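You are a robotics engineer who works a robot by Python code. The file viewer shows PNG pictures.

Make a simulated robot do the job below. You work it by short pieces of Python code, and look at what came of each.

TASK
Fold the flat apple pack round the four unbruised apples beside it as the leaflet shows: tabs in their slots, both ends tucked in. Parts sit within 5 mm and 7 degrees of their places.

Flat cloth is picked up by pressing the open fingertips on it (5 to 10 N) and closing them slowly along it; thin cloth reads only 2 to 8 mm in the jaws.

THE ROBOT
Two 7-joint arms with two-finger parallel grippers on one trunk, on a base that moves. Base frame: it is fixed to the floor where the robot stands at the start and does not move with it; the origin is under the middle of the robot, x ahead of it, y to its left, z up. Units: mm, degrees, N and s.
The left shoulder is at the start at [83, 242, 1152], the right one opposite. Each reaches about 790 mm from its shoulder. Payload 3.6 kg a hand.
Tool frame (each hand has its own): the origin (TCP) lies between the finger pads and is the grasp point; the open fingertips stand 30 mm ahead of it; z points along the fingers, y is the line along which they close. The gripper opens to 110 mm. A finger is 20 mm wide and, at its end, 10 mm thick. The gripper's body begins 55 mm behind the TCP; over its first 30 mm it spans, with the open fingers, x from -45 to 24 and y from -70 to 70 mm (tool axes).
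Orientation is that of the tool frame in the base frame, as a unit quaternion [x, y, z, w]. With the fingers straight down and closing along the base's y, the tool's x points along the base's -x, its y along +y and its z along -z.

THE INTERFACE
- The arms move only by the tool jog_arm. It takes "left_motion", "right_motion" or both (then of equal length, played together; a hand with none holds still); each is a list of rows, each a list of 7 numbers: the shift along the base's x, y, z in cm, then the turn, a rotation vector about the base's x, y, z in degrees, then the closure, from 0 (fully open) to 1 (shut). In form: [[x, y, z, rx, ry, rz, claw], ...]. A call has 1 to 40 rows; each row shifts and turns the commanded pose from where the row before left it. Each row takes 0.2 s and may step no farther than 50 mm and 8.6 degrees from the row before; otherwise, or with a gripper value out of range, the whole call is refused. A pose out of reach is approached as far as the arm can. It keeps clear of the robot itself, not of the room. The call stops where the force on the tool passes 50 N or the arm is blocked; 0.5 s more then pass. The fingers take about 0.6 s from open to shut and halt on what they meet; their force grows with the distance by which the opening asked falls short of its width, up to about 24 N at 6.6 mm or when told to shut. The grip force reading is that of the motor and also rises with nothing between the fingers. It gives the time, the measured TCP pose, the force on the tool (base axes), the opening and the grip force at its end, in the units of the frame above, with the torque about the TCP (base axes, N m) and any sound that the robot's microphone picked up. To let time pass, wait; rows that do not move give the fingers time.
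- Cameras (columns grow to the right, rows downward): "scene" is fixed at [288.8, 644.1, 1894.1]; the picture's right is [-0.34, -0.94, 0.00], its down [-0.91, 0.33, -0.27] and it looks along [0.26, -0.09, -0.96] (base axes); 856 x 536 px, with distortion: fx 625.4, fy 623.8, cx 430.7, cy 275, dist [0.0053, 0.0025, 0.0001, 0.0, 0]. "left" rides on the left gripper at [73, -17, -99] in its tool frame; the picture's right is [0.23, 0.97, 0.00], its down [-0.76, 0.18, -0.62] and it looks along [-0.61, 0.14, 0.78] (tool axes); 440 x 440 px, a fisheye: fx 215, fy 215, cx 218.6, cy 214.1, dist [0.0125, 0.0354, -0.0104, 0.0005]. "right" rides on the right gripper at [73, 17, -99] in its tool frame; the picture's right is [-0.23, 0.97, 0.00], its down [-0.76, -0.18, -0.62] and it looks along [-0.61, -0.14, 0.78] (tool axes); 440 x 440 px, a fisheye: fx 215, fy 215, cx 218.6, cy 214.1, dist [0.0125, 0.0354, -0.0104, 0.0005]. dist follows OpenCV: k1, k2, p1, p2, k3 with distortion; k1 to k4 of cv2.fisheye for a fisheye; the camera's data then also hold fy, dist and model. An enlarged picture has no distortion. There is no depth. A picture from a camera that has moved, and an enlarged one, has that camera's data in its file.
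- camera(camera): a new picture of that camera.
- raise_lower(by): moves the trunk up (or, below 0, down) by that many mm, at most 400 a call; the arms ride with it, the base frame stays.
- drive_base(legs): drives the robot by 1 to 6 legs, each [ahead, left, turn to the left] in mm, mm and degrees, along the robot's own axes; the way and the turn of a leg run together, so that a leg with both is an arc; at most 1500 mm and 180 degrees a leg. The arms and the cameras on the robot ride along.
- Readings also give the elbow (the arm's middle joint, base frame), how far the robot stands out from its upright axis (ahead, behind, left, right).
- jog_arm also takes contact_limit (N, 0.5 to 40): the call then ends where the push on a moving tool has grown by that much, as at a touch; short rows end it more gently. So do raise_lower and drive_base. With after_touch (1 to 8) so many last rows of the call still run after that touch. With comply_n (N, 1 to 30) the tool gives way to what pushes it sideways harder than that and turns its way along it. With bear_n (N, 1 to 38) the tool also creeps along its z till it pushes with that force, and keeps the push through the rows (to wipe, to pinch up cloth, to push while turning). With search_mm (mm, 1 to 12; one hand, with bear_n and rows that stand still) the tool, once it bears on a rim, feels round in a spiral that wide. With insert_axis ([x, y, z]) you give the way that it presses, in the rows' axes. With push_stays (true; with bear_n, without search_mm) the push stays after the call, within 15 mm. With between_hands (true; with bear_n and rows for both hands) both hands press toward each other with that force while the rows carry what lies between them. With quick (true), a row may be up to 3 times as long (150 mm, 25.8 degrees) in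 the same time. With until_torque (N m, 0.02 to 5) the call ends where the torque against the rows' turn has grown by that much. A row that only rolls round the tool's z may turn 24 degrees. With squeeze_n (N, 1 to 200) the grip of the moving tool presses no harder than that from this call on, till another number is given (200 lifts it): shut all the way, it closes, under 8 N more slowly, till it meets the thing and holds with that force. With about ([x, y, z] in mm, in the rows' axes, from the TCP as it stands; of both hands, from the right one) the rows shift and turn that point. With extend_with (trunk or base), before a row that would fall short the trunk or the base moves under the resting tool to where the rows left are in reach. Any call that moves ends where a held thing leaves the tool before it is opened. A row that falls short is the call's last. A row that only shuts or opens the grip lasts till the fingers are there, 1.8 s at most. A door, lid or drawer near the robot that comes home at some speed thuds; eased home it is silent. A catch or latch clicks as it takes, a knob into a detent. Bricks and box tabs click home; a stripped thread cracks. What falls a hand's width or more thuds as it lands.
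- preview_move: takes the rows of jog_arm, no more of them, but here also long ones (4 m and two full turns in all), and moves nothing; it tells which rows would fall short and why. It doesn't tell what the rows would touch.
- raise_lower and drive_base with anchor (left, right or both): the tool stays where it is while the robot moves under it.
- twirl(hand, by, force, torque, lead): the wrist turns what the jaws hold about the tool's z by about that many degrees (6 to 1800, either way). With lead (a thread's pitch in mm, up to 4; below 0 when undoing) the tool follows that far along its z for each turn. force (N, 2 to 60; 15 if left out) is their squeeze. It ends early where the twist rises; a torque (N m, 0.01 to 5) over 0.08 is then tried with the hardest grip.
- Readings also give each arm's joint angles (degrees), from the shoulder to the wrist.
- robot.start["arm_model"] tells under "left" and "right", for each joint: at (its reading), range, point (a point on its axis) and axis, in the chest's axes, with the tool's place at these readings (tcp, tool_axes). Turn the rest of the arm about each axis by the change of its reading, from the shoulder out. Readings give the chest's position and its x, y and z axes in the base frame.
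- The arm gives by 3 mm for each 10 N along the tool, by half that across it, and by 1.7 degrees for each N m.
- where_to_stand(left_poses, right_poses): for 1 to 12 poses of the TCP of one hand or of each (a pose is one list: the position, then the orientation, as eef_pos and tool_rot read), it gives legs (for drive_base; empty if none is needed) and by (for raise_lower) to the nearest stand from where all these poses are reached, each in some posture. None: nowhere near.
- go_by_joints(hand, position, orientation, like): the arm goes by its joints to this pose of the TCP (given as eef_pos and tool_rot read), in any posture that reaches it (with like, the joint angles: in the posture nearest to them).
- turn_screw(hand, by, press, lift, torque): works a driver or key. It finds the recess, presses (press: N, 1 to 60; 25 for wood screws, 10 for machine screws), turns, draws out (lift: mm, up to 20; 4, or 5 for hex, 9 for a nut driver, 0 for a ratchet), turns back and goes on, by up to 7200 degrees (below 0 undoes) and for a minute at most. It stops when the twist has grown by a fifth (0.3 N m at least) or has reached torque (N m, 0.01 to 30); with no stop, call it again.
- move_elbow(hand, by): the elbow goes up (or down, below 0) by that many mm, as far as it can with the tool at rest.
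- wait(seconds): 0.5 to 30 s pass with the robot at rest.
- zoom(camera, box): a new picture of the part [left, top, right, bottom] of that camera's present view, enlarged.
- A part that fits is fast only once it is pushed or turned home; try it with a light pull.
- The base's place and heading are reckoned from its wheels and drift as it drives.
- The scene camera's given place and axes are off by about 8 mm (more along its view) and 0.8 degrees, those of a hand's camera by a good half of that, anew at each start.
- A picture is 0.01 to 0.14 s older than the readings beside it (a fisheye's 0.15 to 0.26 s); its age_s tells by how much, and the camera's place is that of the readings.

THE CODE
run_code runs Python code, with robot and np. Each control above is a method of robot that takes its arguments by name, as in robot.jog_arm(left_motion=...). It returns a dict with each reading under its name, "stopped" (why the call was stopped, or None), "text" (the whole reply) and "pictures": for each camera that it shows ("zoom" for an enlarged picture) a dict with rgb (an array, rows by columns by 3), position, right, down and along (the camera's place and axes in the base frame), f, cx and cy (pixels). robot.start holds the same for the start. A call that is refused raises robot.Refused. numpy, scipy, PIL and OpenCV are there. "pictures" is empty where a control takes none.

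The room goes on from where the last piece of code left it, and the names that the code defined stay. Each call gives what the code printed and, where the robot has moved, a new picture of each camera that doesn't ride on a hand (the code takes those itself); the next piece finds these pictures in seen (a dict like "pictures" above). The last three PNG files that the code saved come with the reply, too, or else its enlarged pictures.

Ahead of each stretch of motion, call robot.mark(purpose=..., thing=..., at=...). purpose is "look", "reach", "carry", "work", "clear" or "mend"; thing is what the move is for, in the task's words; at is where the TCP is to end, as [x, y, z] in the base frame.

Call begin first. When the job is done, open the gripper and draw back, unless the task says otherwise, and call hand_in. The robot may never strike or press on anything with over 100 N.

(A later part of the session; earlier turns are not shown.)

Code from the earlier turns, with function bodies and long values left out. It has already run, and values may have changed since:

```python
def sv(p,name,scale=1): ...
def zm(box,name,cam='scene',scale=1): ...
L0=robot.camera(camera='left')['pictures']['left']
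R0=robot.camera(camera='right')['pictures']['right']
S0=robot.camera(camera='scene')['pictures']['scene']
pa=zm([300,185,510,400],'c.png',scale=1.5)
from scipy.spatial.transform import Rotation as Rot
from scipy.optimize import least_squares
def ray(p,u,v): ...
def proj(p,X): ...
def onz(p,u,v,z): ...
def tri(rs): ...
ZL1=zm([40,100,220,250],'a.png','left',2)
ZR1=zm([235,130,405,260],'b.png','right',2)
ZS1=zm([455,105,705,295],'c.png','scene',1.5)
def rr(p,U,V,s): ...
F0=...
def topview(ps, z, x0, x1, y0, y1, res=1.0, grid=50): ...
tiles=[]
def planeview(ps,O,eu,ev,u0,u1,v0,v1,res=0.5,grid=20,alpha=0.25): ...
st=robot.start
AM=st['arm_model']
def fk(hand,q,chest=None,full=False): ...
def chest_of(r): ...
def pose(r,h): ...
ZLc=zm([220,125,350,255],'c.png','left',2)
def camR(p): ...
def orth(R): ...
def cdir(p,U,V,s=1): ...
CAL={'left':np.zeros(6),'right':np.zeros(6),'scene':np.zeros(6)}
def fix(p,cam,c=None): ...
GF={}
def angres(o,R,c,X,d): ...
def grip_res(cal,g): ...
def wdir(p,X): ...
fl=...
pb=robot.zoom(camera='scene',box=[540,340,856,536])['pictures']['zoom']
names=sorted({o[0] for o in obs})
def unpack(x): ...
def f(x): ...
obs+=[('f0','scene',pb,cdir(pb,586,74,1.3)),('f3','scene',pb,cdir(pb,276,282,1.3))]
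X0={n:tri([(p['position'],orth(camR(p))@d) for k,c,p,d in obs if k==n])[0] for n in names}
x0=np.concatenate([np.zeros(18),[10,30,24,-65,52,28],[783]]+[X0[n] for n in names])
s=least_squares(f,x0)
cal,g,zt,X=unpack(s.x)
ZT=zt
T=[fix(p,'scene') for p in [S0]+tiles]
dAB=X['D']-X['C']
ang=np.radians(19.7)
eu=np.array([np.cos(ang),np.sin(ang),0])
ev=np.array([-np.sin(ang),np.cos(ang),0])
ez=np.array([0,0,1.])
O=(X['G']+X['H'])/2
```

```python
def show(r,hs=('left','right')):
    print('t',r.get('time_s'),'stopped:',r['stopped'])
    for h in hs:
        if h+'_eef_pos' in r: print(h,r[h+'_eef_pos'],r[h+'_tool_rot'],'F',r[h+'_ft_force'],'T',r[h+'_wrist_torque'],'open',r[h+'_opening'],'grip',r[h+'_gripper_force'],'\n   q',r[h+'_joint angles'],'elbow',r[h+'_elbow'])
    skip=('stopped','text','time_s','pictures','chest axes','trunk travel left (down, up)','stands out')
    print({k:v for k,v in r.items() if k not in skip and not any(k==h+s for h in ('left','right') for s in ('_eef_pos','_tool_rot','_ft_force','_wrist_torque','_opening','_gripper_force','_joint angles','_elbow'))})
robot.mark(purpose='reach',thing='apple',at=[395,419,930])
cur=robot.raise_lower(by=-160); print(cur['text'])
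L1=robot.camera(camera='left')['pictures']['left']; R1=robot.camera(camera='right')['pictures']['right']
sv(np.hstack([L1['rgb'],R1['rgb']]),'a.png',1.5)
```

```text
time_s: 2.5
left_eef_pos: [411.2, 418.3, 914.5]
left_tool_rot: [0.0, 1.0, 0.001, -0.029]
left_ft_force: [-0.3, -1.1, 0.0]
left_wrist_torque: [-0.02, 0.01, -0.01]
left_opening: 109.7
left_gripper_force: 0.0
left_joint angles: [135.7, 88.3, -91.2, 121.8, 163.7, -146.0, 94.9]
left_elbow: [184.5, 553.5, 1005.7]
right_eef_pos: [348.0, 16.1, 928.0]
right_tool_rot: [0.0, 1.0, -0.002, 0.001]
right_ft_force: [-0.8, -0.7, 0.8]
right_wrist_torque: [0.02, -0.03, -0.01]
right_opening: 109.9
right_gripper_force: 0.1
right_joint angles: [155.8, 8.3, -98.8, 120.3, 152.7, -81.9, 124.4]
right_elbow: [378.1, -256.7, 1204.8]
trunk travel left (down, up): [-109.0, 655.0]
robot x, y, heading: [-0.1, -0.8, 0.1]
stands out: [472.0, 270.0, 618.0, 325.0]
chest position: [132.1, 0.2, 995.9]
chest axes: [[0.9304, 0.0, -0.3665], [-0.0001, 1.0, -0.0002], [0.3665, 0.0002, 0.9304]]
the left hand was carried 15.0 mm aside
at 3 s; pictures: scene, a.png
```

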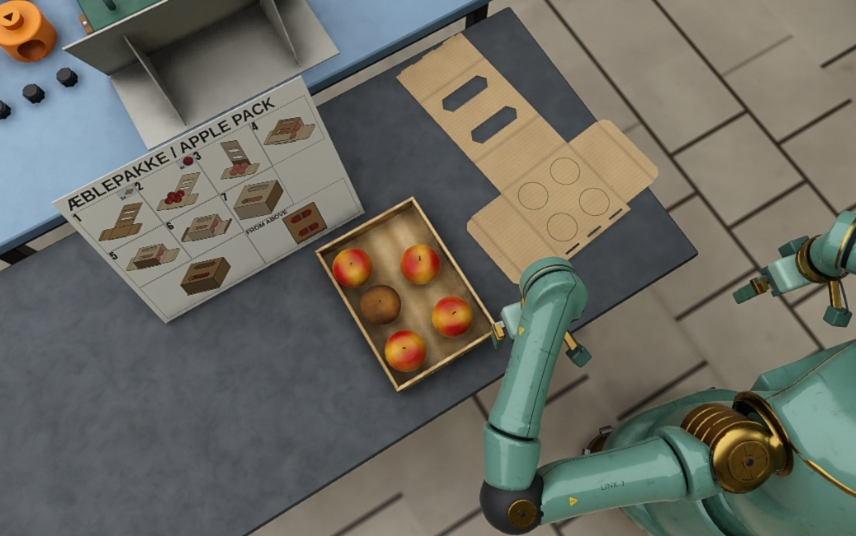

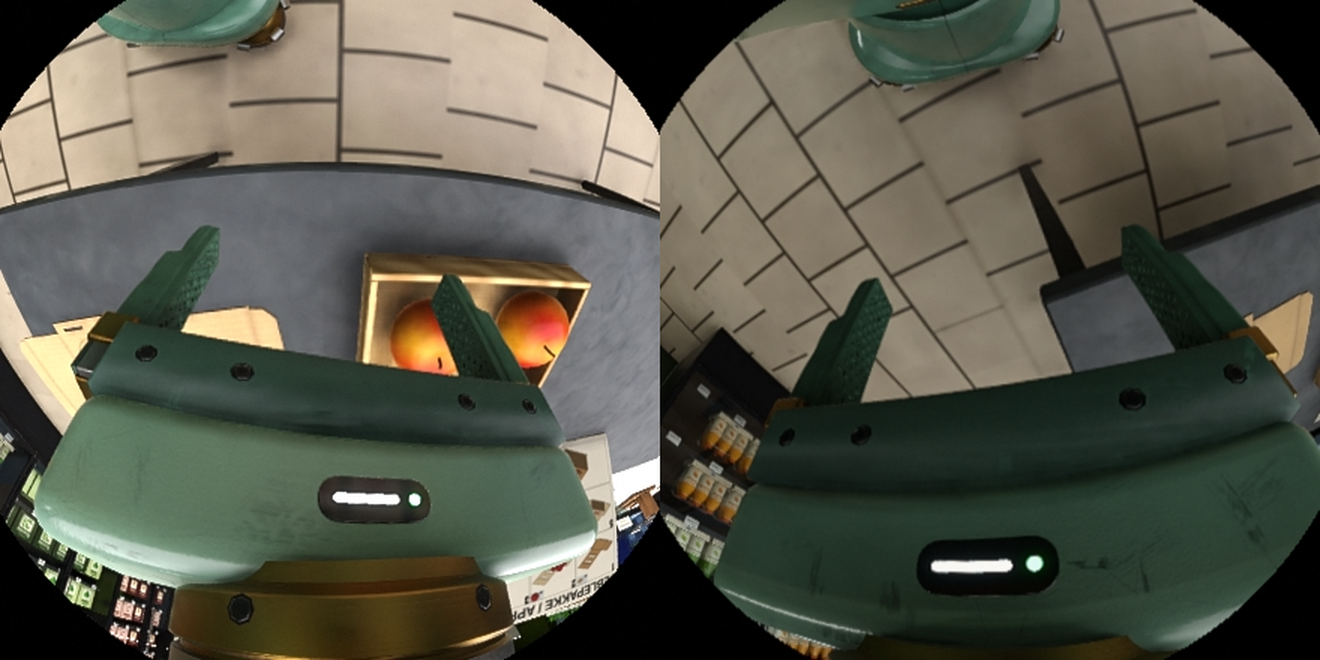

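```python
def rotm(a,th):
    K=np.array([[0,-a[2],a[1]],[a[2],0,-a[0]],[-a[1],a[0],0]]); return np.eye(3)+np.sin(th)*K+(1-np.cos(th))*K@K
def sub1(w,u,v):
    u=u-w*(w@u); v=v-w*(w@v); return np.arctan2(w@np.cross(u,v),u@v)
def sph(a1,a2,a3,R):
    v=R@a3; c=a1@a2
    al=(c*(a2@a3)-a1@v)/(c*c-1); be=(c*(a1@v)-a2@a3)/(c*c-1); n=np.cross(a1,a2)
    g2=(1-al*al-be*be-2*al*be*c)/(n@n)
    if g2<0: return []
    out=[]
    for sg in (1,-1):
        z=al*a1+be*a2+sg*np.sqrt(g2)*n
        t2=sub1(a2,a3,z); t1=sub1(a1,z,v)
        R3=(rotm(a1,t1)@rotm(a2,t2)).T@R; out.append((t1,t2,sub1(a3,a2,R3@a2)))
    return out
wrap=lambda a:(a+180)%360-180
def ikall(hand,P,Rt,chest,step=5):
    m=AM[hand]; A=np.array(m['axis']); A/=np.linalg.norm(A,axis=1)[:,None]; pt=np.array(m['point']); at=np.array(m['at']); rg=np.array(m['range'])
    cp,cR=chest; P=cR.T@(P-cp); Rt=cR.T@Rt; R0_=orth(np.array(m['tool_axes']).T)
    S,E,W0=pt[1],pt[3],pt[5]; W=P+Rt@R0_.T@(W0-np.array(m['tcp'])); d=np.linalg.norm(W-S)
    u=W0-E; v=S-E; w=A[3]; up=u-w*(w@u); vp=v-w*(w@v); d2=d*d-(w@(u-v))**2
    c=(up@up+vp@vp-d2)/(2*np.linalg.norm(up)*np.linalg.norm(vp))
    if abs(c)>1: return []
    t0=sub1(w,u,v); out=[]
    for t4 in (t0+np.arccos(c),t0-np.arccos(c)):
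        q4=wrap(at[3]+np.degrees(t4))
        if not rg[3,0]<=q4<=rg[3,1]: continue
        R4=rotm(w,t4); a=E+R4@u-S; a/=np.linalg.norm(a); b=(W-S)/d
        n=np.cross(a,b); Rb=rotm(n/np.linalg.norm(n),np.arccos(np.clip(a@b,-1,1))) if np.linalg.norm(n)>1e-9 else np.eye(3)
        dn=cR.T@np.array([0,0,-1.]); s0=sub1(b,Rb@(E-S),dn); sg=1 if hand=='left' else -1
        for sw in np.arange(20,171,step):
            Rs=rotm(b,s0+sg*np.radians(sw))@Rb
            for t123 in sph(A[0],A[1],A[2],Rs):
                for t567 in sph(A[4],A[5],A[6],(Rs@R4).T@Rt@R0_.T):
                    q=wrap(at+np.degrees([*t123,t4,*t567]))
                    mg=np.minimum(q-rg[:,0],rg[:,1]-q).min()
                    if mg>=0: out.append((sw,q,mg,cR@(S+Rs@(E-S))+cp))
    return out
def summ(hand,P,Rt,chest,name=''):
    s=ikall(hand,np.array(P,float),Rt,chest); t=name+': '
    for b in (-1,1):
        k=[x for x in s if np.sign(x[1][5])==b]
        if k:
            be=max(k,key=lambda x:min(x[2],30)-0.1*abs(x[0]-100)); t+=' [%+d sw %d-%d best %d mg %d q %s]'%(b,min(x[0] for x in k),max(x[0] for x in k),be[0],be[2],np.round(be[1]).astype(int).tolist())
    print(t)
def Rz(a): return Rot.from_euler('z',a,degrees=True).as_matrix()
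DOWN=np.diag([-1.,1,-1])
ch0=chest_of(cur); ch0=(ch0[0],orth(ch0[1]))
def chest_at(x,y,h): return Rz(h)@ch0[0]+[x,y,0],Rz(h)@ch0[1]
summ('left',*pose(cur,'left'),ch0,'now L'); summ('right',*pose(cur,'right'),ch0,'now R')
# grasp clearances
AP={'a1':(634.3,667),'a2':(600.8,549.2),'a3':(489.6,526.4),'a4':(458.8,624.6),'b':(552,640)}
cr=np.array([(760-.4*V,750-.4*U) for U,V in ((86,191),(569,88),(716,790),(234,892))])
def clear(a,psi,present,op=86):
    c=np.array(AP[a]); y=Rz(psi)[:2,1]; x=Rz(psi)[:2,0]; m=1e9
    for sg in(1,-1):
        for yy in (op/2,op/2+10):
            for xx in np.linspace(-10,10,5):
                p=c+sg*yy*y+xx*x
                for o in present:
                    if o!=a: m=min(m,np.linalg.norm(p-AP[o])-37)
                for i in range(4):
                    e=cr[(i+1)%4]-cr[i]; n=np.array([-e[1],e[0]])/np.linalg.norm(e); n*=np.sign(n@(cr.mean(0)-cr[i])); m=min(m,n@(p-cr[i]))
    return m
ps=np.arange(-130,51,10); print('  ',ps)
for a in ('a1','a2','a3','a4'): print(a,np.round([clear(a,p,AP) for p in ps]).astype(int), np.round([clear(a,p,['b']) for p in ps]).astype(int))
S1=fix(seen['scene'],'scene')
E=[onz(S1,*uv,778) for uv in ((696.5,252.5),(243,535),(510,7))]; print(E,np.degrees(np.arctan2(*(E[2]-E[0])[1::-1])),np.degrees(np.arctan2(*(E[1]-E[0])[1::-1])))
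```

```text
now L:  [-1 sw 80-145 best 105 mg 14 q [33, 113, -3, 122, 150, -108, 62]] [+1 sw 75-145 best 75 mg 12 q [83, 87, -37, 122, -139, 152, 154]]
now R:  [-1 sw 85-145 best 105 mg 14 q [136, 9, -83, 120, 149, -106, 146]] [+1 sw 70-145 best 100 mg 23 q [131, 8, -79, 120, -103, 111, -102]]
   [-130 -120 -110 -100  -90  -80  -70  -60  -50  -40  -30  -20  -10    0   10   20   30   40   50]
a1 [-11  -5   1   2  -3  -4  -3  -4  -2  -3  -9 -13 -16 -17 -16 -17 -16 -14 -11] [-11  -5   1   2  -3  -4  -3  -4  -2  -3  -9 -13 -16 -17 -16 -17 -16 -14 -11]
a2 [ 4  9 15 23 23 23 23 24 18 11  5  1 -1 -2 -2 -2 -2  0  4] [ 4  9 15 23 31 40 34 26 18 11  5  1 -1 -2 -2 -2 -2  0  4]
a3 [ 4  9  7  5  4  4  4  4  6 10  6  2 -1 -2 -1 -2 -1  1  4] [ 4  9  7  5  4  4  4  4  6 10  6  2 -1 -2 -1 -2 -1  1  4]
a4 [ -5   0  -2  -5  -6  -5  -6  -6  -4   0  -4  -8 -10 -11 -11 -11 -11  -9  -5] [ -5   0  -2  -5  -6  -5  -6  -6  -4   0  -4  -8 -10 -11 -11 -11 -11  -9  -5]
[array([461.03,  43.27, 778.  ]), array([260.18, 980.33, 778.  ]), array([1092.95,  176.88,  778.  ])] 11.939014665104402 102.09810213348057
at 3 s; pictures: none, as the robot has not moved
```

```python
pz=fix(zm([656,300,856,450],'a.png',scale=1.3),'scene')
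for uv in ((752,388),(765,375),(790,364),(820,350),(850,340)):
    o,d=ray(S1,*uv); print(uv,[ (o+d*(y-o[1])/d[1]).round(0) for y in (0,50,100)])
B=np.stack([eu,ev,ez],1)
def W(u,v,h): return O+B@np.array([u,v,h],float)
def frame(z,x):
    z=B@np.array(z,float); z/=np.linalg.norm(z); x=B@np.array(x,float); x-=z*(x@z); x/=np.linalg.norm(x); return np.stack([x,np.cross(z,x),z],1)
cs=lambda a:np.array([np.cos(np.radians(a)),np.sin(np.radians(a))])
HU,LB,LL,LF=86.5,80,172,78.5
def bridge(th,off=27.5):
    p=np.array([HU,0])+166*cs(th)+off*cs(th+90); n=cs(th-90)
    return W(p[0],0,p[1]),frame([n[0],0,n[1]],[0,1,0])
def front(t1,t2,t3,s=19,v=-96.5):
    p=np.array([HU,-1.5])+LB*cs(t1)+LL*cs(t2)+s*cs(t3); a=cs(t3)
    return W(p[0],v,p[1]),frame([0,1,0],[-a[0],0,-a[1]])
for stand in ((212,86,12),(205,120,12)):
    ch=chest_at(*stand); print(stand)
    for a in ('a1','a3','a4'):
        summ('left',[*AP[a],838],Rz(-115)@DOWN,ch,a); summ('left',[*AP[a],920],Rz(-115)@DOWN,ch,a+'up')
    for c in ((42,-42),(-42,-42),(-42,42)): summ('left',W(*c,55),Rz(-115)@DOWN,ch,str(c))
    for th in (0,30,60,75,90): summ('left',*bridge(th),ch,'bridge%d'%th)
    for t in ((45,45,45),(60,60,60),(75,75,75),(90,90,90),(90,135,160),(90,160,230),(90,160,275),(90,180,270)): summ('right',*front(*t),ch,str(t))
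```

```text
(752, 388) [array([189.,   0., 657.]), array([196.,  50., 755.]), array([203., 100., 852.])]
(765, 375) [array([208.,   0., 724.]), array([213.,  50., 816.]), array([219., 100., 908.])]
(790, 364) [array([216.,   0., 816.]), array([221.,  50., 901.]), array([226., 100., 986.])]
(820, 350) [array([226.,   0., 911.]), array([231.,  50., 988.]), array([ 235.,  100., 1066.])]
(850, 340) [array([229.,   0., 987.]), array([ 233.,   50., 1059.]), array([ 237.,  100., 1130.])]
(212, 86, 12)
a1:  [-1 sw 60-155 best 100 mg 31 q [-30, 107, 49, 94, 133, -104, -78]] [+1 sw 65-160 best 100 mg 36 q [-30, 107, 49, 94, -112, 104, 37]]
a1up:  [-1 sw 70-140 best 100 mg 18 q [-15, 112, 42, 89, 145, -114, -75]] [+1 sw 70-150 best 100 mg 34 q [-15, 112, 42, 89, -110, 114, 29]]
a3:  [-1 sw 65-145 best 100 mg 2 q [55, 105, -30, 142, 132, -99, -54]] [+1 sw 65-145 best 100 mg 2 q [55, 105, -30, 142, -109, 99, 65]]
a3up:  [-1 sw 80-135 best 100 mg 7 q [50, 112, -10, 136, 152, -108, -54]] [+1 sw 70-135 best 100 mg 7 q [50, 112, -10, 136, -97, 108, 57]]
a4:  [-1 sw 65-150 best 100 mg 15 q [79, 113, -59, 129, 131, -100, -78]] [+1 sw 65-150 best 100 mg 15 q [79, 113, -59, 129, -111, 100, 40]]
a4up:  [-1 sw 75-140 best 105 mg 15 q [63, 122, -35, 124, 148, -104, -81]] [+1 sw 70-140 best 100 mg 19 q [68, 119, -37, 124, -102, 110, 33]]
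(42, -42):  [-1 sw 60-155 best 100 mg 32 q [123, 18, -96, 104, 132, -102, -10]] [+1 sw 65-165 best 100 mg 40 q [123, 18, -96, 104, -112, 102, 106]]
(-42, -42):  [-1 sw 65-160 best 100 mg 25 q [124, 16, -94, 119, 131, -101, 6]] [+1 sw 65-160 best 100 mg 25 q [124, 16, -94, 119, -111, 101, 124]]
(-42, 42):  [-1 sw 65-150 best 100 mg 12 q [126, 32, -96, 132, 131, -100, 2]] [+1 sw 65-150 best 100 mg 12 q [126, 32, -96, 132, -111, 100, 120]]
bridge0:  [-1 sw 20-140 best 100 mg 29 q [116, 7, -99, 46, 133, -105, -11]] [+1 sw 20-150 best 100 mg 29 q [116, 7, -99, 46, -114, 105, 103]]
bridge30:  [-1 sw 30-155 best 100 mg 44 q [125, 22, -97, 91, 103, -97, 18]] [+1 sw 30-155 best 105 mg 30 q [129, 22, -102, 91, -131, 93, 142]]
bridge60:  [-1 sw 20-155 best 100 mg 22 q [125, 25, -95, 122, 85, -122, 54]] [+1 sw 20-155 best 75 mg 15 q [102, 22, -72, 122, 148, 146, 114]]
bridge75:  [-1 sw 20-160 best 100 mg 11 q [122, 21, -97, 132, 89, -151, 80]] [+1 sw 20-160 best 100 mg 11 q [122, 21, -97, 132, 143, 151, 134]]
bridge90:  [-1 sw 20-165 best 140 mg 5 q [149, -1, -126, 138, 105, -154, 124]] [+1 sw 20-55 best 50 mg 5 q [71, 12, -70, 138, 76, 151, 79]]
(45, 45, 45): 
(60, 60, 60):  [-1 sw 20-145 best 115 mg 31 q [124, 17, -116, 51, -130, -82, -46]] [+1 sw 20-145 best 100 mg 42 q [118, 19, -100, 51, -11, 79, 95]]
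(75, 75, 75):  [-1 sw 20-140 best 115 mg 28 q [134, 29, -118, 78, -131, -67, -70]] [+1 sw 20-140 best 100 mg 45 q [124, 32, -101, 78, -4, 62, 86]]
(90, 90, 90):  [-1 sw 20-135 best 110 mg 27 q [138, 40, -116, 99, -137, -54, -90]] [+1 sw 20-135 best 100 mg 41 q [129, 42, -103, 99, 2, 50, 73]]
(90, 135, 160):  [-1 sw 20-140 best 120 mg 10 q [-27, 131, 41, 133, -115, -45, 162]] [+1 sw 20-140 best 100 mg 10 q [128, 59, -110, 133, 15, 31, -10]]
(90, 160, 230):  [-1 sw 20-140 best 100 mg 6 q [113, 61, -112, 138, -153, -27, 99]] [+1 sw 20-140 best 100 mg 6 q [113, 61, -112, 138, 13, 27, -95]]
(90, 160, 275):  [-1 sw 20-140 best 100 mg 9 q [112, 60, -111, 135, -153, -29, 56]] [+1 sw 20-140 best 100 mg 9 q [112, 60, -111, 135, 12, 29, -139]]
(90, 180, 270):  [-1 sw 20-140 best 105 mg 12 q [107, 57, -120, 132, -146, -32, 44]] [+1 sw 20-140 best 100 mg 12 q [100, 59, -111, 132, 8, 30, -142]]
(205, 120, 12)
a1:  [-1 sw 60-155 best 100 mg 31 q [-32, 108, 52, 98, 132, -103, -72]] [+1 sw 65-155 best 100 mg 33 q [-32, 108, 52, 98, -112, 103, 44]]
a1up:  [-1 sw 70-145 best 100 mg 18 q [-17, 113, 45, 94, 146, -113, -69]] [+1 sw 70-150 best 100 mg 33 q [-17, 113, 45, 94, -109, 113, 36]]
a3: 
a3up:  [-1 sw 85-140 best 100 mg 4 q [37, 110, 6, 140, 153, -107, -45]] [+1 sw 70-140 best 100 mg 4 q [37, 110, 6, 140, -95, 107, 66]]
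a4:  [-1 sw 65-150 best 100 mg 9 q [76, 112, -54, 134, 131, -100, -70]] [+1 sw 65-150 best 100 mg 9 q [76, 112, -54, 134, -110, 100, 48]]
a4up:  [-1 sw 80-135 best 100 mg 14 q [66, 118, -32, 130, 150, -109, -70]] [+1 sw 70-135 best 100 mg 14 q [66, 118, -32, 130, -100, 109, 40]]
(42, -42):  [-1 sw 60-155 best 100 mg 31 q [122, 11, -95, 99, 132, -103, -8]] [+1 sw 65-170 best 100 mg 34 q [122, 11, -95, 99, -112, 103, 107]]
(-42, -42):  [-1 sw 65-160 best 100 mg 30 q [123, 9, -93, 113, 131, -102, 8]] [+1 sw 65-165 best 100 mg 30 q [123, 9, -93, 113, -112, 102, 125]]
(-42, 42):  [-1 sw 65-155 best 100 mg 16 q [125, 25, -95, 128, 131, -100, 5]] [+1 sw 65-155 best 100 mg 16 q [125, 25, -95, 128, -111, 100, 124]]
bridge0:  [-1 sw 20-135 best 100 mg 23 q [116, 0, -99, 39, 133, -106, -11]] [+1 sw 20-150 best 100 mg 23 q [116, 0, -99, 39, -114, 106, 102]]
bridge30:  [-1 sw 20-160 best 100 mg 39 q [124, 17, -96, 87, 103, -99, 20]] [+1 sw 20-160 best 105 mg 29 q [128, 16, -101, 87, -132, 94, 143]]
bridge60:  [-1 sw 20-160 best 100 mg 26 q [124, 18, -94, 117, 87, -126, 57]] [+1 sw 20-160 best 75 mg 14 q [103, 16, -73, 117, 144, 149, 113]]
bridge75:  [-1 sw 20-160 best 110 mg 16 q [130, 13, -103, 127, 91, -145, 84]] [+1 sw 20-160 best 105 mg 13 q [126, 14, -100, 127, 148, 150, 140]]
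bridge90:  [-1 sw 20-165 best 145 mg 11 q [152, -9, -124, 133, 104, -145, 119]] [+1 sw 20-135 best 45 mg 11 q [68, 4, -70, 133, 75, 146, 80]]
(45, 45, 45): 
(60, 60, 60):  [-1 sw 20-140 best 110 mg 29 q [123, 22, -112, 52, -134, -84, -43]] [+1 sw 20-140 best 100 mg 46 q [119, 23, -101, 52, -13, 82, 94]]
(75, 75, 75):  [-1 sw 20-140 best 110 mg 27 q [132, 34, -114, 78, -137, -69, -66]] [+1 sw 20-140 best 100 mg 44 q [125, 36, -102, 78, -6, 67, 84]]
(90, 90, 90):  [-1 sw 20-135 best 110 mg 27 q [140, 44, -119, 99, -137, -59, -88]] [+1 sw 20-135 best 100 mg 39 q [130, 47, -105, 99, 0, 55, 71]]
(90, 135, 160):  [-1 sw 20-140 best 65 mg 10 q [68, 57, -40, 133, 152, -46, -110]] [+1 sw 20-140 best 100 mg 10 q [132, 65, -114, 133, 8, 38, -8]]
(90, 160, 230):  [-1 sw 20-145 best 105 mg 6 q [124, 66, -124, 138, -151, -37, 101]] [+1 sw 20-145 best 100 mg 6 q [113, 69, -112, 138, 2, 35, -88]]
(90, 160, 275):  [-1 sw 20-145 best 105 mg 9 q [122, 65, -122, 134, -151, -38, 57]] [+1 sw 20-145 best 100 mg 9 q [112, 67, -111, 134, 1, 36, -134]]
(90, 180, 270):  [-1 sw 20-145 best 110 mg 12 q [115, 62, -128, 132, -147, -40, 48]] [+1 sw 20-145 best 100 mg 12 q [97, 66, -107, 132, -4, 37, -135]]
at 3 s; pictures: a.png
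```

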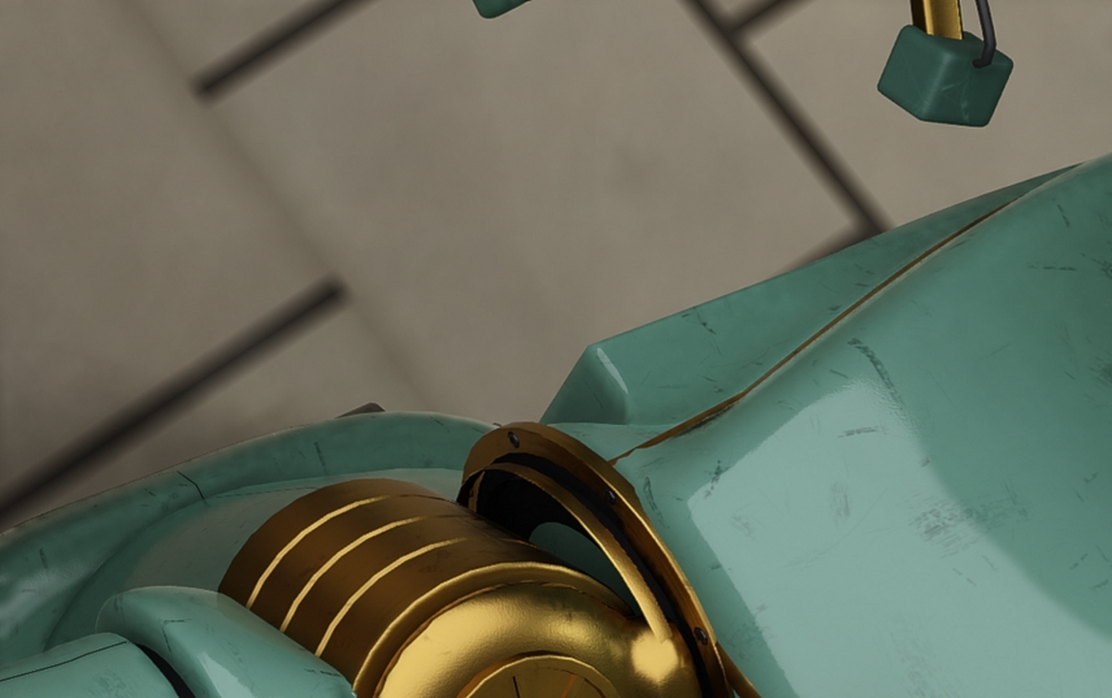

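```python
def rows_between(seq,start):
    P,R=start; rows=[]
    for P2,R2,c in seq:
        rows.append([*((np.array(P2)-P)/10),*np.degrees(Rot.from_matrix(R2@R.T).as_rotvec()),c]); P,R=np.array(P2,float),R2
    return [[float(x) for x in r] for r in rows]
def tostand(seq,stand):
    Q=Rz(-stand[2]); return [(Q@(np.array(P,float)-[stand[0],stand[1],0]),Q@R,c) for P,R,c in seq]
RA=Rz(-115)@DOWN
for stand in ((199,68,12),(203,50,12)):
    ch=chest_at(*stand); print(stand)
    summ('left',[*AP['a3'],838],RA,ch,'a3'); summ('left',*bridge(0),ch,'br'); summ('right',*front(70,70,70),ch,'f70'); summ('right',*front(90,160,230),ch,'f')
    for grp in ((('a3',(42,-42)),('a2',(-42,-42))),(('a4',(42,42)),('a1',(-42,42)))):
        seq=[]
        for a,c in grp:
            seq+=[([*AP[a],915],RA,0),([*AP[a],838],RA,0),([*AP[a],920],RA,0),(W(*c,135),RA,0),(W(*c,55),RA,0),(W(*c,120),RA,0)]
        if a=='a1': seq+=[(*bridge(0,120),0)]+[(*bridge(t),0) for t in (0,20,40,60,70,80,90)]
        print(robot.preview_move(left_motion=rows_between(tostand(seq,stand),pose(cur,'left')))['text'])
for a in ('a1','a4'):
    ps=np.arange(-126,-94,2); print(ps); print(a,np.round([clear(a,p,AP,82) for p in ps],1))
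```

```text
(199, 68, 12)
a3:  [-1 sw 65-150 best 100 mg 6 q [52, 105, -28, 137, 131, -100, -57]] [+1 sw 65-150 best 100 mg 6 q [52, 105, -28, 137, -110, 100, 62]]
br:  [-1 sw 20-135 best 100 mg 27 q [115, 4, -100, 37, 133, -106, -17]] [+1 sw 20-145 best 100 mg 27 q [115, 4, -100, 37, -114, 106, 96]]
f70:  [-1 sw 20-145 best 115 mg 30 q [129, 21, -116, 63, -131, -73, -60]] [+1 sw 20-145 best 100 mg 46 q [121, 24, -100, 63, -8, 70, 89]]
f:  [-1 sw 20-135 best 100 mg 9 q [113, 57, -111, 134, -150, -27, 97]] [+1 sw 20-135 best 100 mg 9 q [113, 57, -111, 134, 16, 27, -96]]
left hand would fall short: row 3, 10, 11 (row 3: joint 5 at its end (1 is at the shoulder); short by 4.0 mm and 0.0 degrees; another posture of the arm reaches the last pose; with extend_with the robot looks for a place from which the rows are in reach)
left hand would fall short: row 1, 18, 19, 20 (row 1: joint 1, 5 at its end (1 is at the shoulder); short by 71.0 mm and 108.0 degrees; the last pose is in reach with the trunk moved by 100.0 mm; with extend_with the robot looks for a place from which the rows are in reach)
(203, 50, 12)
a3:  [-1 sw 65-150 best 100 mg 9 q [59, 106, -36, 135, 131, -100, -61]] [+1 sw 65-150 best 100 mg 9 q [59, 106, -36, 135, -110, 100, 57]]
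br:  [-1 sw 20-135 best 100 mg 30 q [116, 8, -100, 40, 133, -106, -17]] [+1 sw 20-145 best 100 mg 30 q [116, 8, -100, 40, -114, 106, 96]]
f70:  [-1 sw 20-145 best 115 mg 31 q [129, 19, -116, 62, -131, -72, -60]] [+1 sw 20-145 best 100 mg 44 q [121, 21, -100, 62, -7, 68, 90]]
f:  [-1 sw 20-130 best 100 mg 10 q [113, 53, -111, 134, -144, -24, 91]] [+1 sw 20-130 best 100 mg 10 q [113, 53, -111, 134, 24, 24, -101]]
left hand would fall short: row 4, 5, 6, 7, 10, 11, 12 (row 4: joint 5 at its end (1 is at the shoulder); short by 359.0 mm and 0.0 degrees; another posture of the arm reaches the last pose; with extend_with the robot looks for a place from which the rows are in reach)
left hand would fall short: row 1, 18, 19, 20 (row 1: joint 1, 5 at its end (1 is at the shoulder); short by 87.0 mm and 110.0 degrees; the last pose is in reach with the trunk moved by 100.0 mm; with extend_with the robot looks for a place from which the rows are in reach)
[-126 -124 -122 -120 -118 -116 -114 -112 -110 -108 -106 -104 -102 -100  -98  -96]
a1 [-7.2 -6.2 -5.2 -4.1 -3.  -1.9 -0.7  0.6  1.9  3.3  4.7  5.5  4.2  3.   1.9  0.9]
[-126 -124 -122 -120 -118 -116 -114 -112 -110 -108 -106 -104 -102 -100  -98  -96]
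a4 [-2.  -1.   0.   1.1  2.2  1.4  0.7 -0.1 -0.8 -1.4 -1.9 -2.4 -2.9 -3.2 -3.5 -3.8]
at 3 s; pictures: scene
```

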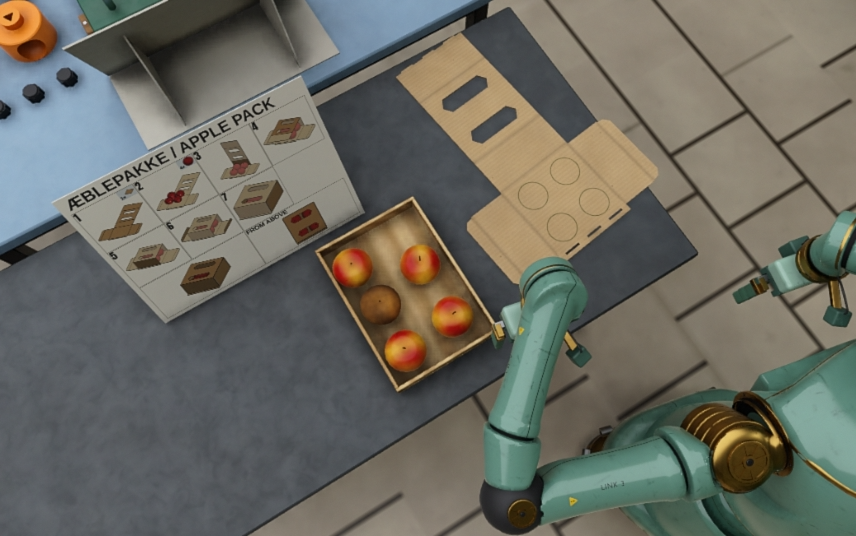

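```python
PSI={'a1':-104.5,'a2':-105,'a3':-118,'a4':-118}
ORDER=(('a4',(42,-42)),('a3',(-42,-42)),('a1',(42,42)),('a2',(-42,42)))
for stand in ((104,131,12),(110,160,12),(125,120,19),(110,110,19),(120,90,19.7)):
    ch=chest_at(*stand); print(stand)
    seq=[]
    for a,c in ORDER:
        Ra=Rz(PSI[a])@DOWN
        seq+=[([*AP[a],905],Ra,0),([*AP[a],838],Ra,0),([*AP[a],918],Ra,0),(W(*c,132),Ra,0),(W(*c,55),Ra,0),(W(*c,115),Ra,0)]
    print(robot.preview_move(left_motion=rows_between(tostand(seq[:12],stand),pose(cur,'left')))['text'])
    print(robot.preview_move(left_motion=rows_between(tostand(seq[:1]+seq[11:],stand),pose(cur,'left')))['text'])
    for i in (2,3,9,14): summ('left',seq[i][0],seq[i][1],ch,str(i))
```

```text
(104, 131, 12)
every row is in reach
every row is in reach
2:  [-1 sw 75-145 best 100 mg 16 q [16, 109, 17, 117, 147, -110, -63]] [+1 sw 70-145 best 100 mg 26 q [16, 109, 17, 117, -104, 110, 45]]
3:  [-1 sw 60-135 best 95 mg 21 q [124, -2, -88, 62, 142, -121, -24]] [+1 sw 70-165 best 100 mg 21 q [127, -2, -92, 62, -114, 117, 75]]
9:  [-1 sw 65-140 best 95 mg 20 q [125, 3, -85, 84, 143, -119, -7]] [+1 sw 70-170 best 100 mg 25 q [128, 3, -89, 84, -111, 114, 95]]
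14:  [-1 sw 65-135 best 85 mg 22 q [125, 53, -89, 71, 141, -130, -51]] [+1 sw 70-140 best 100 mg 31 q [138, 51, -112, 71, -113, 116, 41]]
(110, 160, 12)
every row is in reach
every row is in reach
2:  [-1 sw 75-145 best 105 mg 16 q [18, 113, 14, 122, 147, -104, -62]] [+1 sw 70-145 best 100 mg 21 q [14, 109, 20, 122, -103, 110, 52]]
3:  [-1 sw 55-135 best 100 mg 17 q [127, -6, -91, 60, 144, -117, -25]] [+1 sw 70-165 best 100 mg 17 q [127, -6, -91, 60, -114, 117, 77]]
9:  [-1 sw 65-140 best 95 mg 20 q [125, -2, -85, 82, 143, -119, -5]] [+1 sw 70-170 best 100 mg 21 q [128, -2, -89, 82, -111, 114, 97]]
14:  [-1 sw 65-140 best 90 mg 21 q [130, 54, -97, 78, 143, -125, -49]] [+1 sw 70-140 best 100 mg 30 q [140, 52, -112, 78, -112, 115, 48]]
(125, 120, 19)
every row is in reach
every row is in reach
2:  [-1 sw 75-145 best 100 mg 17 q [-9, 112, 42, 115, 147, -111, -63]] [+1 sw 70-145 best 100 mg 29 q [-9, 112, 42, 115, -105, 111, 45]]
3:  [-1 sw 55-130 best 100 mg 12 q [127, -10, -91, 57, 144, -117, -29]] [+1 sw 70-160 best 100 mg 12 q [127, -10, -91, 57, -115, 117, 72]]
9:  [-1 sw 65-140 best 100 mg 18 q [128, -5, -88, 81, 144, -114, -13]] [+1 sw 70-170 best 100 mg 18 q [128, -5, -88, 81, -111, 114, 92]]
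14:  [-1 sw 60-130 best 80 mg 24 q [119, 43, -80, 66, 140, -135, -50]] [+1 sw 70-130 best 100 mg 36 q [134, 43, -107, 66, -114, 117, 39]]
(110, 110, 19)
every row is in reach
every row is in reach
2:  [-1 sw 70-145 best 100 mg 17 q [-14, 113, 47, 111, 146, -111, -65]] [+1 sw 70-145 best 100 mg 33 q [-14, 113, 47, 111, -106, 111, 43]]
3:  [-1 sw 50-130 best 100 mg 11 q [126, -11, -91, 52, 144, -118, -33]] [+1 sw 70-160 best 100 mg 11 q [126, -11, -91, 52, -116, 118, 67]]
9:  [-1 sw 65-140 best 100 mg 18 q [128, -5, -88, 78, 144, -115, -16]] [+1 sw 70-170 best 100 mg 18 q [128, -5, -88, 78, -112, 115, 88]]
14:  [-1 sw 55-130 best 80 mg 26 q [120, 40, -81, 58, 138, -134, -55]] [+1 sw 70-135 best 100 mg 38 q [132, 39, -106, 58, -115, 118, 35]]
(120, 90, 19.7)
every row is in reach
every row is in reach
2:  [-1 sw 70-145 best 100 mg 17 q [-12, 112, 43, 109, 146, -111, -68]] [+1 sw 70-145 best 100 mg 34 q [-12, 112, 43, 109, -106, 111, 39]]
3:  [-1 sw 55-130 best 100 mg 15 q [127, -8, -91, 58, 144, -117, -32]] [+1 sw 70-165 best 100 mg 15 q [127, -8, -91, 58, -115, 117, 69]]
9:  [-1 sw 65-140 best 95 mg 20 q [125, -2, -85, 83, 143, -119, -12]] [+1 sw 70-170 best 100 mg 21 q [128, -1, -89, 83, -111, 114, 89]]
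14:  [-1 sw 55-130 best 80 mg 27 q [120, 40, -81, 56, 137, -134, -58]] [+1 sw 70-135 best 100 mg 38 q [132, 39, -106, 56, -115, 118, 31]]
at 3 s; pictures: scene
```

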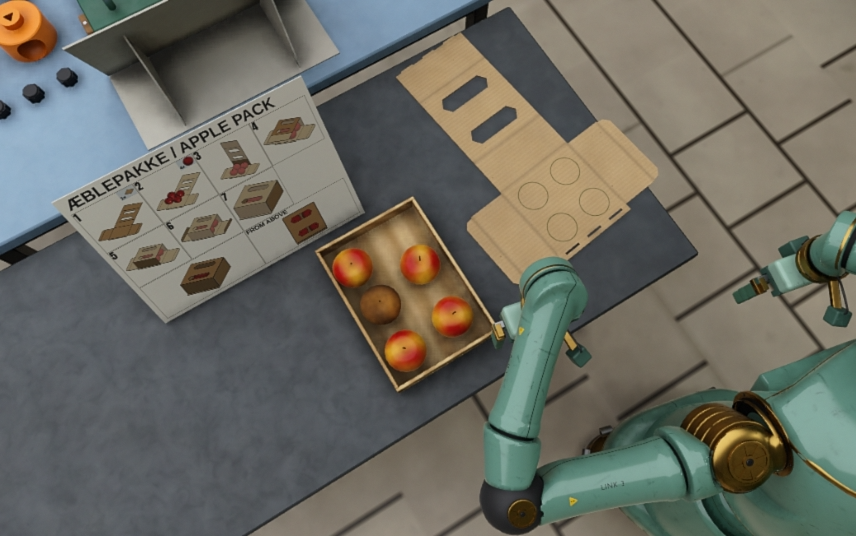

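```python
tiles1=[robot.zoom(camera='scene',box=bx)['pictures']['zoom'] for bx in ([385,20,527,109],[420,90,562,179],[530,110,672,199],[460,160,602,249],[460,205,602,294],[525,175,667,264])]
T1=[S1]+[fix(p,'scene') for p in tiles1]
from scipy.ndimage import map_coordinates,gaussian_filter1d
def profile(ps,Oo,e_along,e_across,c,half,ac0,ac1,res=0.05):
    im=planeview(ps,Oo,e_across,e_along,ac0,ac1,c-half,c+half,res,0).astype(float)
    return np.arange(c+half,c-half,-res)[:im.shape[1]],im.mean(0)
def edge(ps,ax,c,a0,a1,half=3,dark=False):
    t,pr=profile(ps,O,(eu,ev)[ax],(ev,eu)[ax],c,half,a0,a1,0.1); y=gaussian_filter1d(pr[:,0],2)
    if dark:
        y=y-np.linspace(y[0],y[-1],len(y)); w=np.clip(-y-0.5*(-y).max(),0,None); return round(float((t*w).sum()/w.sum()),2)
    g=np.abs(np.gradient(y)); w=np.clip(g-0.6*g.max(),0,None); return round(float((t*w).sum()/w.sum()),2)
for n,ax,c,rngs in (('front edge',0,-97.5,((-80,-50),(50,80))),('flap front',0,-83.3,((-130,-100),(100,150))),('flap back',0,83.2,((-150,-100),(100,150))),('w1n',0,189,((-40,-20),(20,40))),('w1f',0,224.7,((-40,-20),(20,40))),('w2n',0,280.3,((-40,-20),(20,40))),('w2f',0,316,((-40,-20),(20,40))),('end',0,417,((-36,-20),(20,36))),('tab',0,420,((-10,10),(45,65))),
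    ('left',1,86.5,((100,150),(350,400))),('right',1,-86.5,((100,150),(350,400))),('tuckL',1,187.5,((-60,-30),(30,60))),('tuckR',1,-187.5,((-60,-30),(30,60))),('notchL',1,164.5,((81.8,82.6),(-82.6,-81.8))),('lipL',1,87,((-95,-86),)),('lipR',1,-87,((-95,-86),))):
    print(n,[edge(T1,ax,c,*r,half=2) for r in rngs])
print('slot',[(edge(T1,0,-84.3,v-10,v+10,1.8),edge(T1,0,-89,v-10,v+10,1.8)) for v in (-56,0,56)])
print('creases',[edge(T1,0,c,-70,70,7,True) for c in (86.5,166.5,338.5)],[edge(T1,1,c,-70,70,7,True) for c in (-164.5,-86.7,86.7,164.5)])
sv(planeview(T1,O,eu,ev,-110,-50,-100,200,0.22,10),'a.png')
sv(planeview(T1,O,eu,ev,270,430,-100,100,0.2,10),'b.png')
```

```text
front edge [-97.48, -97.39]
flap front [-83.54, -83.75]
flap back [83.0, 83.29]
w1n [189.06, 189.09]
w1f [224.68, 224.71]
w2n [280.55, 280.58]
w2f [316.13, 316.18]
end [417.15, 417.2]
tab [420.15, 420.2]
left [86.65, 86.89]
right [-86.02, -85.5]
tuckL [187.8, 187.81]
tuckR [-187.61, -187.43]
notchL [164.89, 163.52]
lipL [85.54]
lipR [-86.34]
slot [(-84.4, -89.06), (-84.36, -89.03), (-84.33, -89.0)]
creases [86.56, 166.12, 338.51] [-163.4, -85.97, 86.52, 164.2]
at 3 s; pictures: a.png, b.png
```

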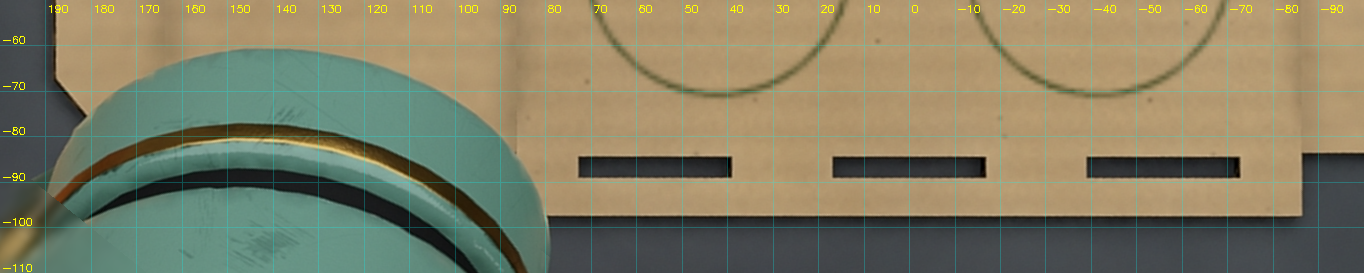

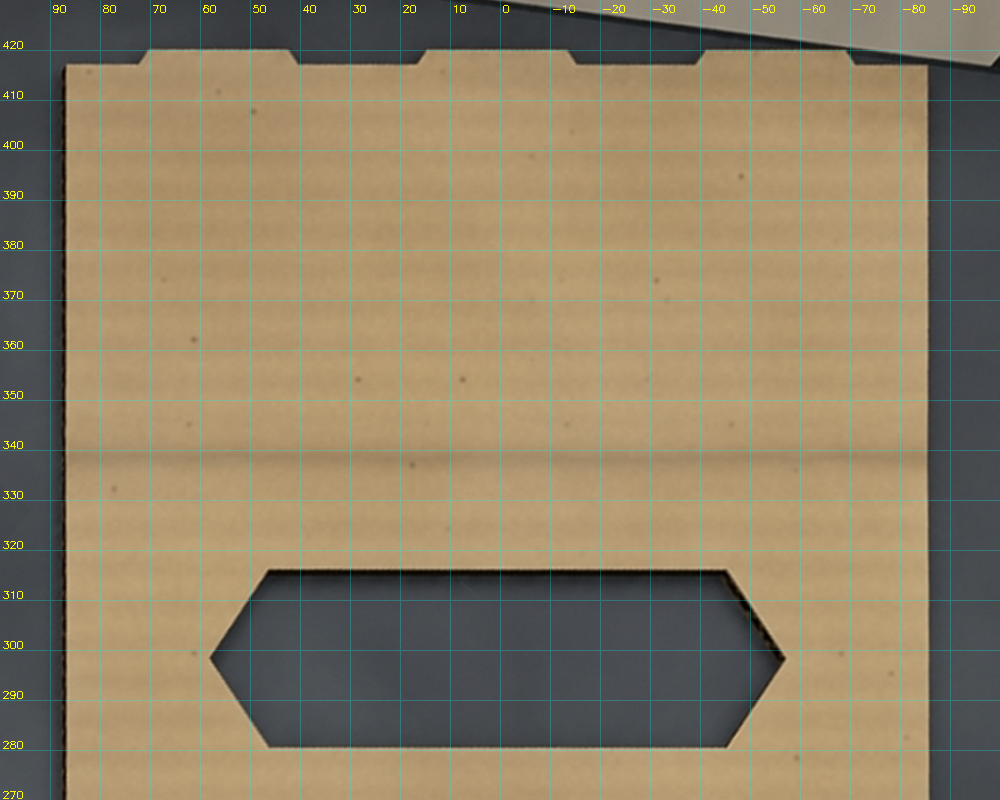

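```python
ang=np.radians(19.78); eu=np.array([np.cos(ang),np.sin(ang),0]); ev=np.array([-np.sin(ang),np.cos(ang),0]); B=np.stack([eu,ev,ez],1)
HU,LB,LL,LF=86.5,79.8,172.7,78.5
Pw,Rw,_=tostand([(*front(65,65,65),0)],(203,50,12))[0]; print(Pw)
Pw=np.array([520,-230,1030.])
sol=[x for x in ikall('right',Pw,Rw,ch0) if x[1][5]>0 and x[1][1]<90]
be=min(sol,key=lambda x:abs(x[0]-85)); print(be)
q0=np.array(cur['right_joint angles'])
print(np.array([fk('right',q0+(be[1]-q0)*t,ch0)[0] for t in np.linspace(0,1,9)]).round(0))
robot.mark(purpose='reach',thing='apple pack',at=Pw.tolist())
try:
    cur=robot.go_by_joints(hand='right',position=Pw.tolist(),orientation=Rot.from_matrix(Rw).as_quat().tolist(),like=be[1].tolist()); show(cur)
except robot.Refused as e: print('refused',e)
```

```text
[ 684.65   25.25 1025.2 ]
(np.int64(85), array([111.59,  70.83, -82.75,  98.81, -25.3 ,  82.82,  98.93]), np.float64(45.187039154075194), array([ 279.98, -526.94,  992.93]))
[[ 348.   16.  929.]
 [ 412.   71.  968.]
 [ 480.   92. 1033.]
 [ 536.   73. 1102.]
 [ 568.   21. 1154.]
 [ 575.  -43. 1172.]
 [ 564. -106. 1153.]
 [ 545. -166. 1101.]
 [ 520. -230. 1030.]]
t 8.4 stopped: None
left [411.0, 419.1, 912.7] [0.0, 1.0, 0.001, -0.029] F [0.5, -0.4, 0.0] T [0.0, -0.01, 0.05] open 109.7 grip 0.1 
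   q [135.9, 88.3, -91.3, 121.8, 163.7, -145.9, 94.9] elbow [188.2, 552.8, 1004.4]
right [519.3, -230.1, 1029.6] [-0.42, 0.57, 0.62, 0.338] F [0.8, 0.7, 0.4] T [-0.02, -0.03, -0.04] open 109.9 grip 0.1 
   q [-11.1, 130.0, 14.0, 99.0, 7.1, 97.1, 58.6] elbow [284.4, -477.3, 1144.6]
{'robot x, y, heading': [-0.0, -0.8, 0.1], 'chest position': [133.4, -0.7, 995.7]}
at 8 s; pictures: scene
```

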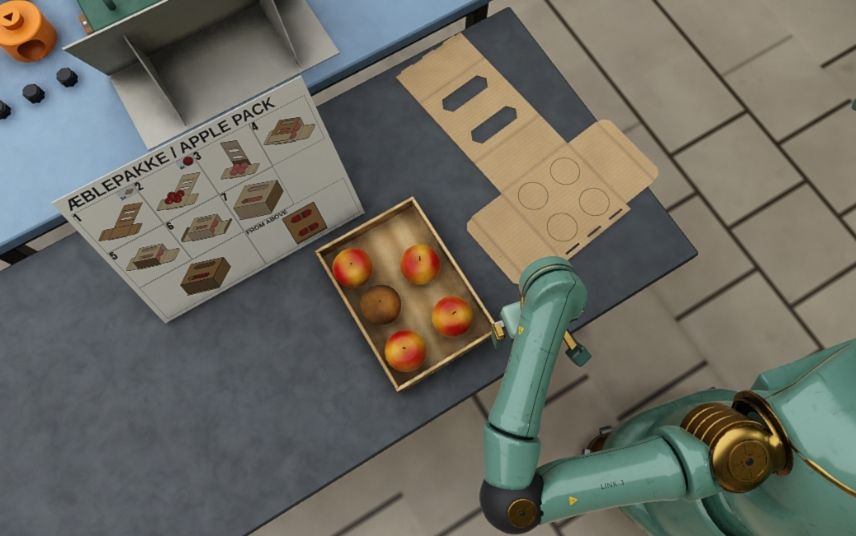

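```python
for stand in ((203,50,12),(199,68,12),(192,100,12)):
  for t0 in (60,70,80,90):
    seq=[(*front(t0,t0,t0,v=-150),0),(*front(t0,t0,t0),0)]+[(*front(*t),0) for t in ((95,95,95),(95,115,135),(95,135,180),(92,150,230),(90,155,265),(90,170,270),(90,180,270))]
    print(stand,t0,robot.preview_move(right_motion=rows_between(tostand(seq,stand),pose(cur,'right')))['text'])
```

```text
(203, 50, 12) 60 right hand would fall short: row 1, 2, 3 (row 1: joint 2 at its end (1 is at the shoulder); short by 76.0 mm and 1.0 degrees; another posture of the arm reaches the last pose; with extend_with the robot looks for a place from which the rows are in reach)
(203, 50, 12) 70 right hand would fall short: row 1, 2, 3 (row 1: joint 2 at its end (1 is at the shoulder); short by 35.0 mm and 1.0 degrees; another posture of the arm reaches the last pose; with extend_with the robot looks for a place from which the rows are in reach)
(203, 50, 12) 80 right hand would fall short: row 2 (row 2: joint 2 at its end (1 is at the shoulder); short by 37.0 mm and 0.0 degrees; another posture of the arm reaches the last pose; with extend_with the robot looks for a place from which the rows are in reach)
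(203, 50, 12) 90 every row is in reach
(199, 68, 12) 60 right hand would fall short: row 1, 2, 3 (row 1: joint 1, 2 at its end (1 is at the shoulder); short by 66.0 mm and 1.0 degrees; another posture of the arm reaches the last pose; with extend_with the robot looks for a place from which the rows are in reach)
(199, 68, 12) 70 right hand would fall short: row 1, 2, 3 (row 1: joint 2 at its end (1 is at the shoulder); short by 25.0 mm and 1.0 degrees; another posture of the arm reaches the last pose; with extend_with the robot looks for a place from which the rows are in reach)
(199, 68, 12) 80 right hand would fall short: row 2 (row 2: joint 2 at its end (1 is at the shoulder); short by 13.0 mm and 0.0 degrees; another posture of the arm reaches the last pose; with extend_with the robot looks for a place from which the rows are in reach)
(199, 68, 12) 90 every row is in reach
(192, 100, 12) 60 right hand would fall short: row 1, 2, 3 (row 1: joint 1, 2 at its end (1 is at the shoulder); short by 51.0 mm and 1.0 degrees; another posture of the arm reaches the last pose; with extend_with the robot looks for a place from which the rows are in reach)
(192, 100, 12) 70 right hand would fall short: row 1, 2 (row 1: joint 2 at its end (1 is at the shoulder); short by 9.0 mm and 0.0 degrees; another posture of the arm reaches the last pose; with extend_with the robot looks for a place from which the rows are in reach)
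(192, 100, 12) 80 every row is in reach
(192, 100, 12) 90 every row is in reach
at 8 s; pictures: scene
```

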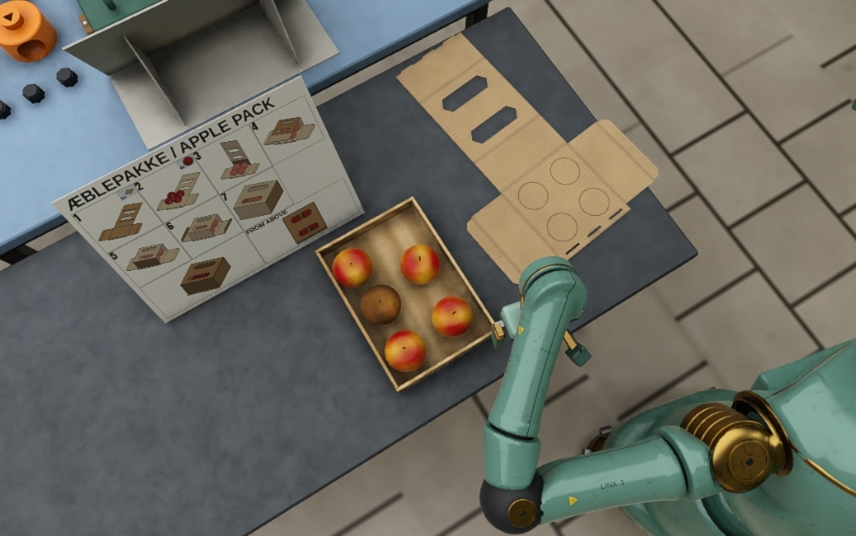

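```python
robot.mark(purpose='reach',thing='apple',at=[414,626,913])
cur=robot.drive_base(legs=[[121.6,113,13]]); show(cur)
def cam(c): return robot.camera(camera=c)['pictures'][c]
def zoom(c,box): return robot.zoom(camera=c,box=[int(round(b)) for b in box])['pictures']['zoom']
L2=cam('left'); R2=cam('right'); sv(np.hstack([L2['rgb'],R2['rgb']]),'a.png',1.6)
```

```text
t 10.8 stopped: None
left [411.0, 625.4, 913.1] [-0.116, 0.993, -0.002, -0.029] F [0.2, 0.1, 0.3] T [0.03, 0.03, 0.03] open 109.7 grip 0.0 
   q [135.9, 88.3, -91.3, 121.8, 163.7, -145.9, 94.9] elbow [161.7, 706.3, 1004.2]
right [665.5, 17.7, 1029.7] [-0.483, 0.518, 0.655, 0.264] F [0.1, -0.4, -0.5] T [0.0, -0.02, -0.01] open 109.9 grip 0.1 
   q [-11.2, 130.1, 14.0, 99.0, 7.2, 97.1, 58.6] elbow [494.1, -274.2, 1145.9]
{'robot x, y, heading': [105.6, 125.3, 13.0], 'chest position': [234.9, 153.8, 994.8]}
at 11 s; pictures: scene, a.png
```

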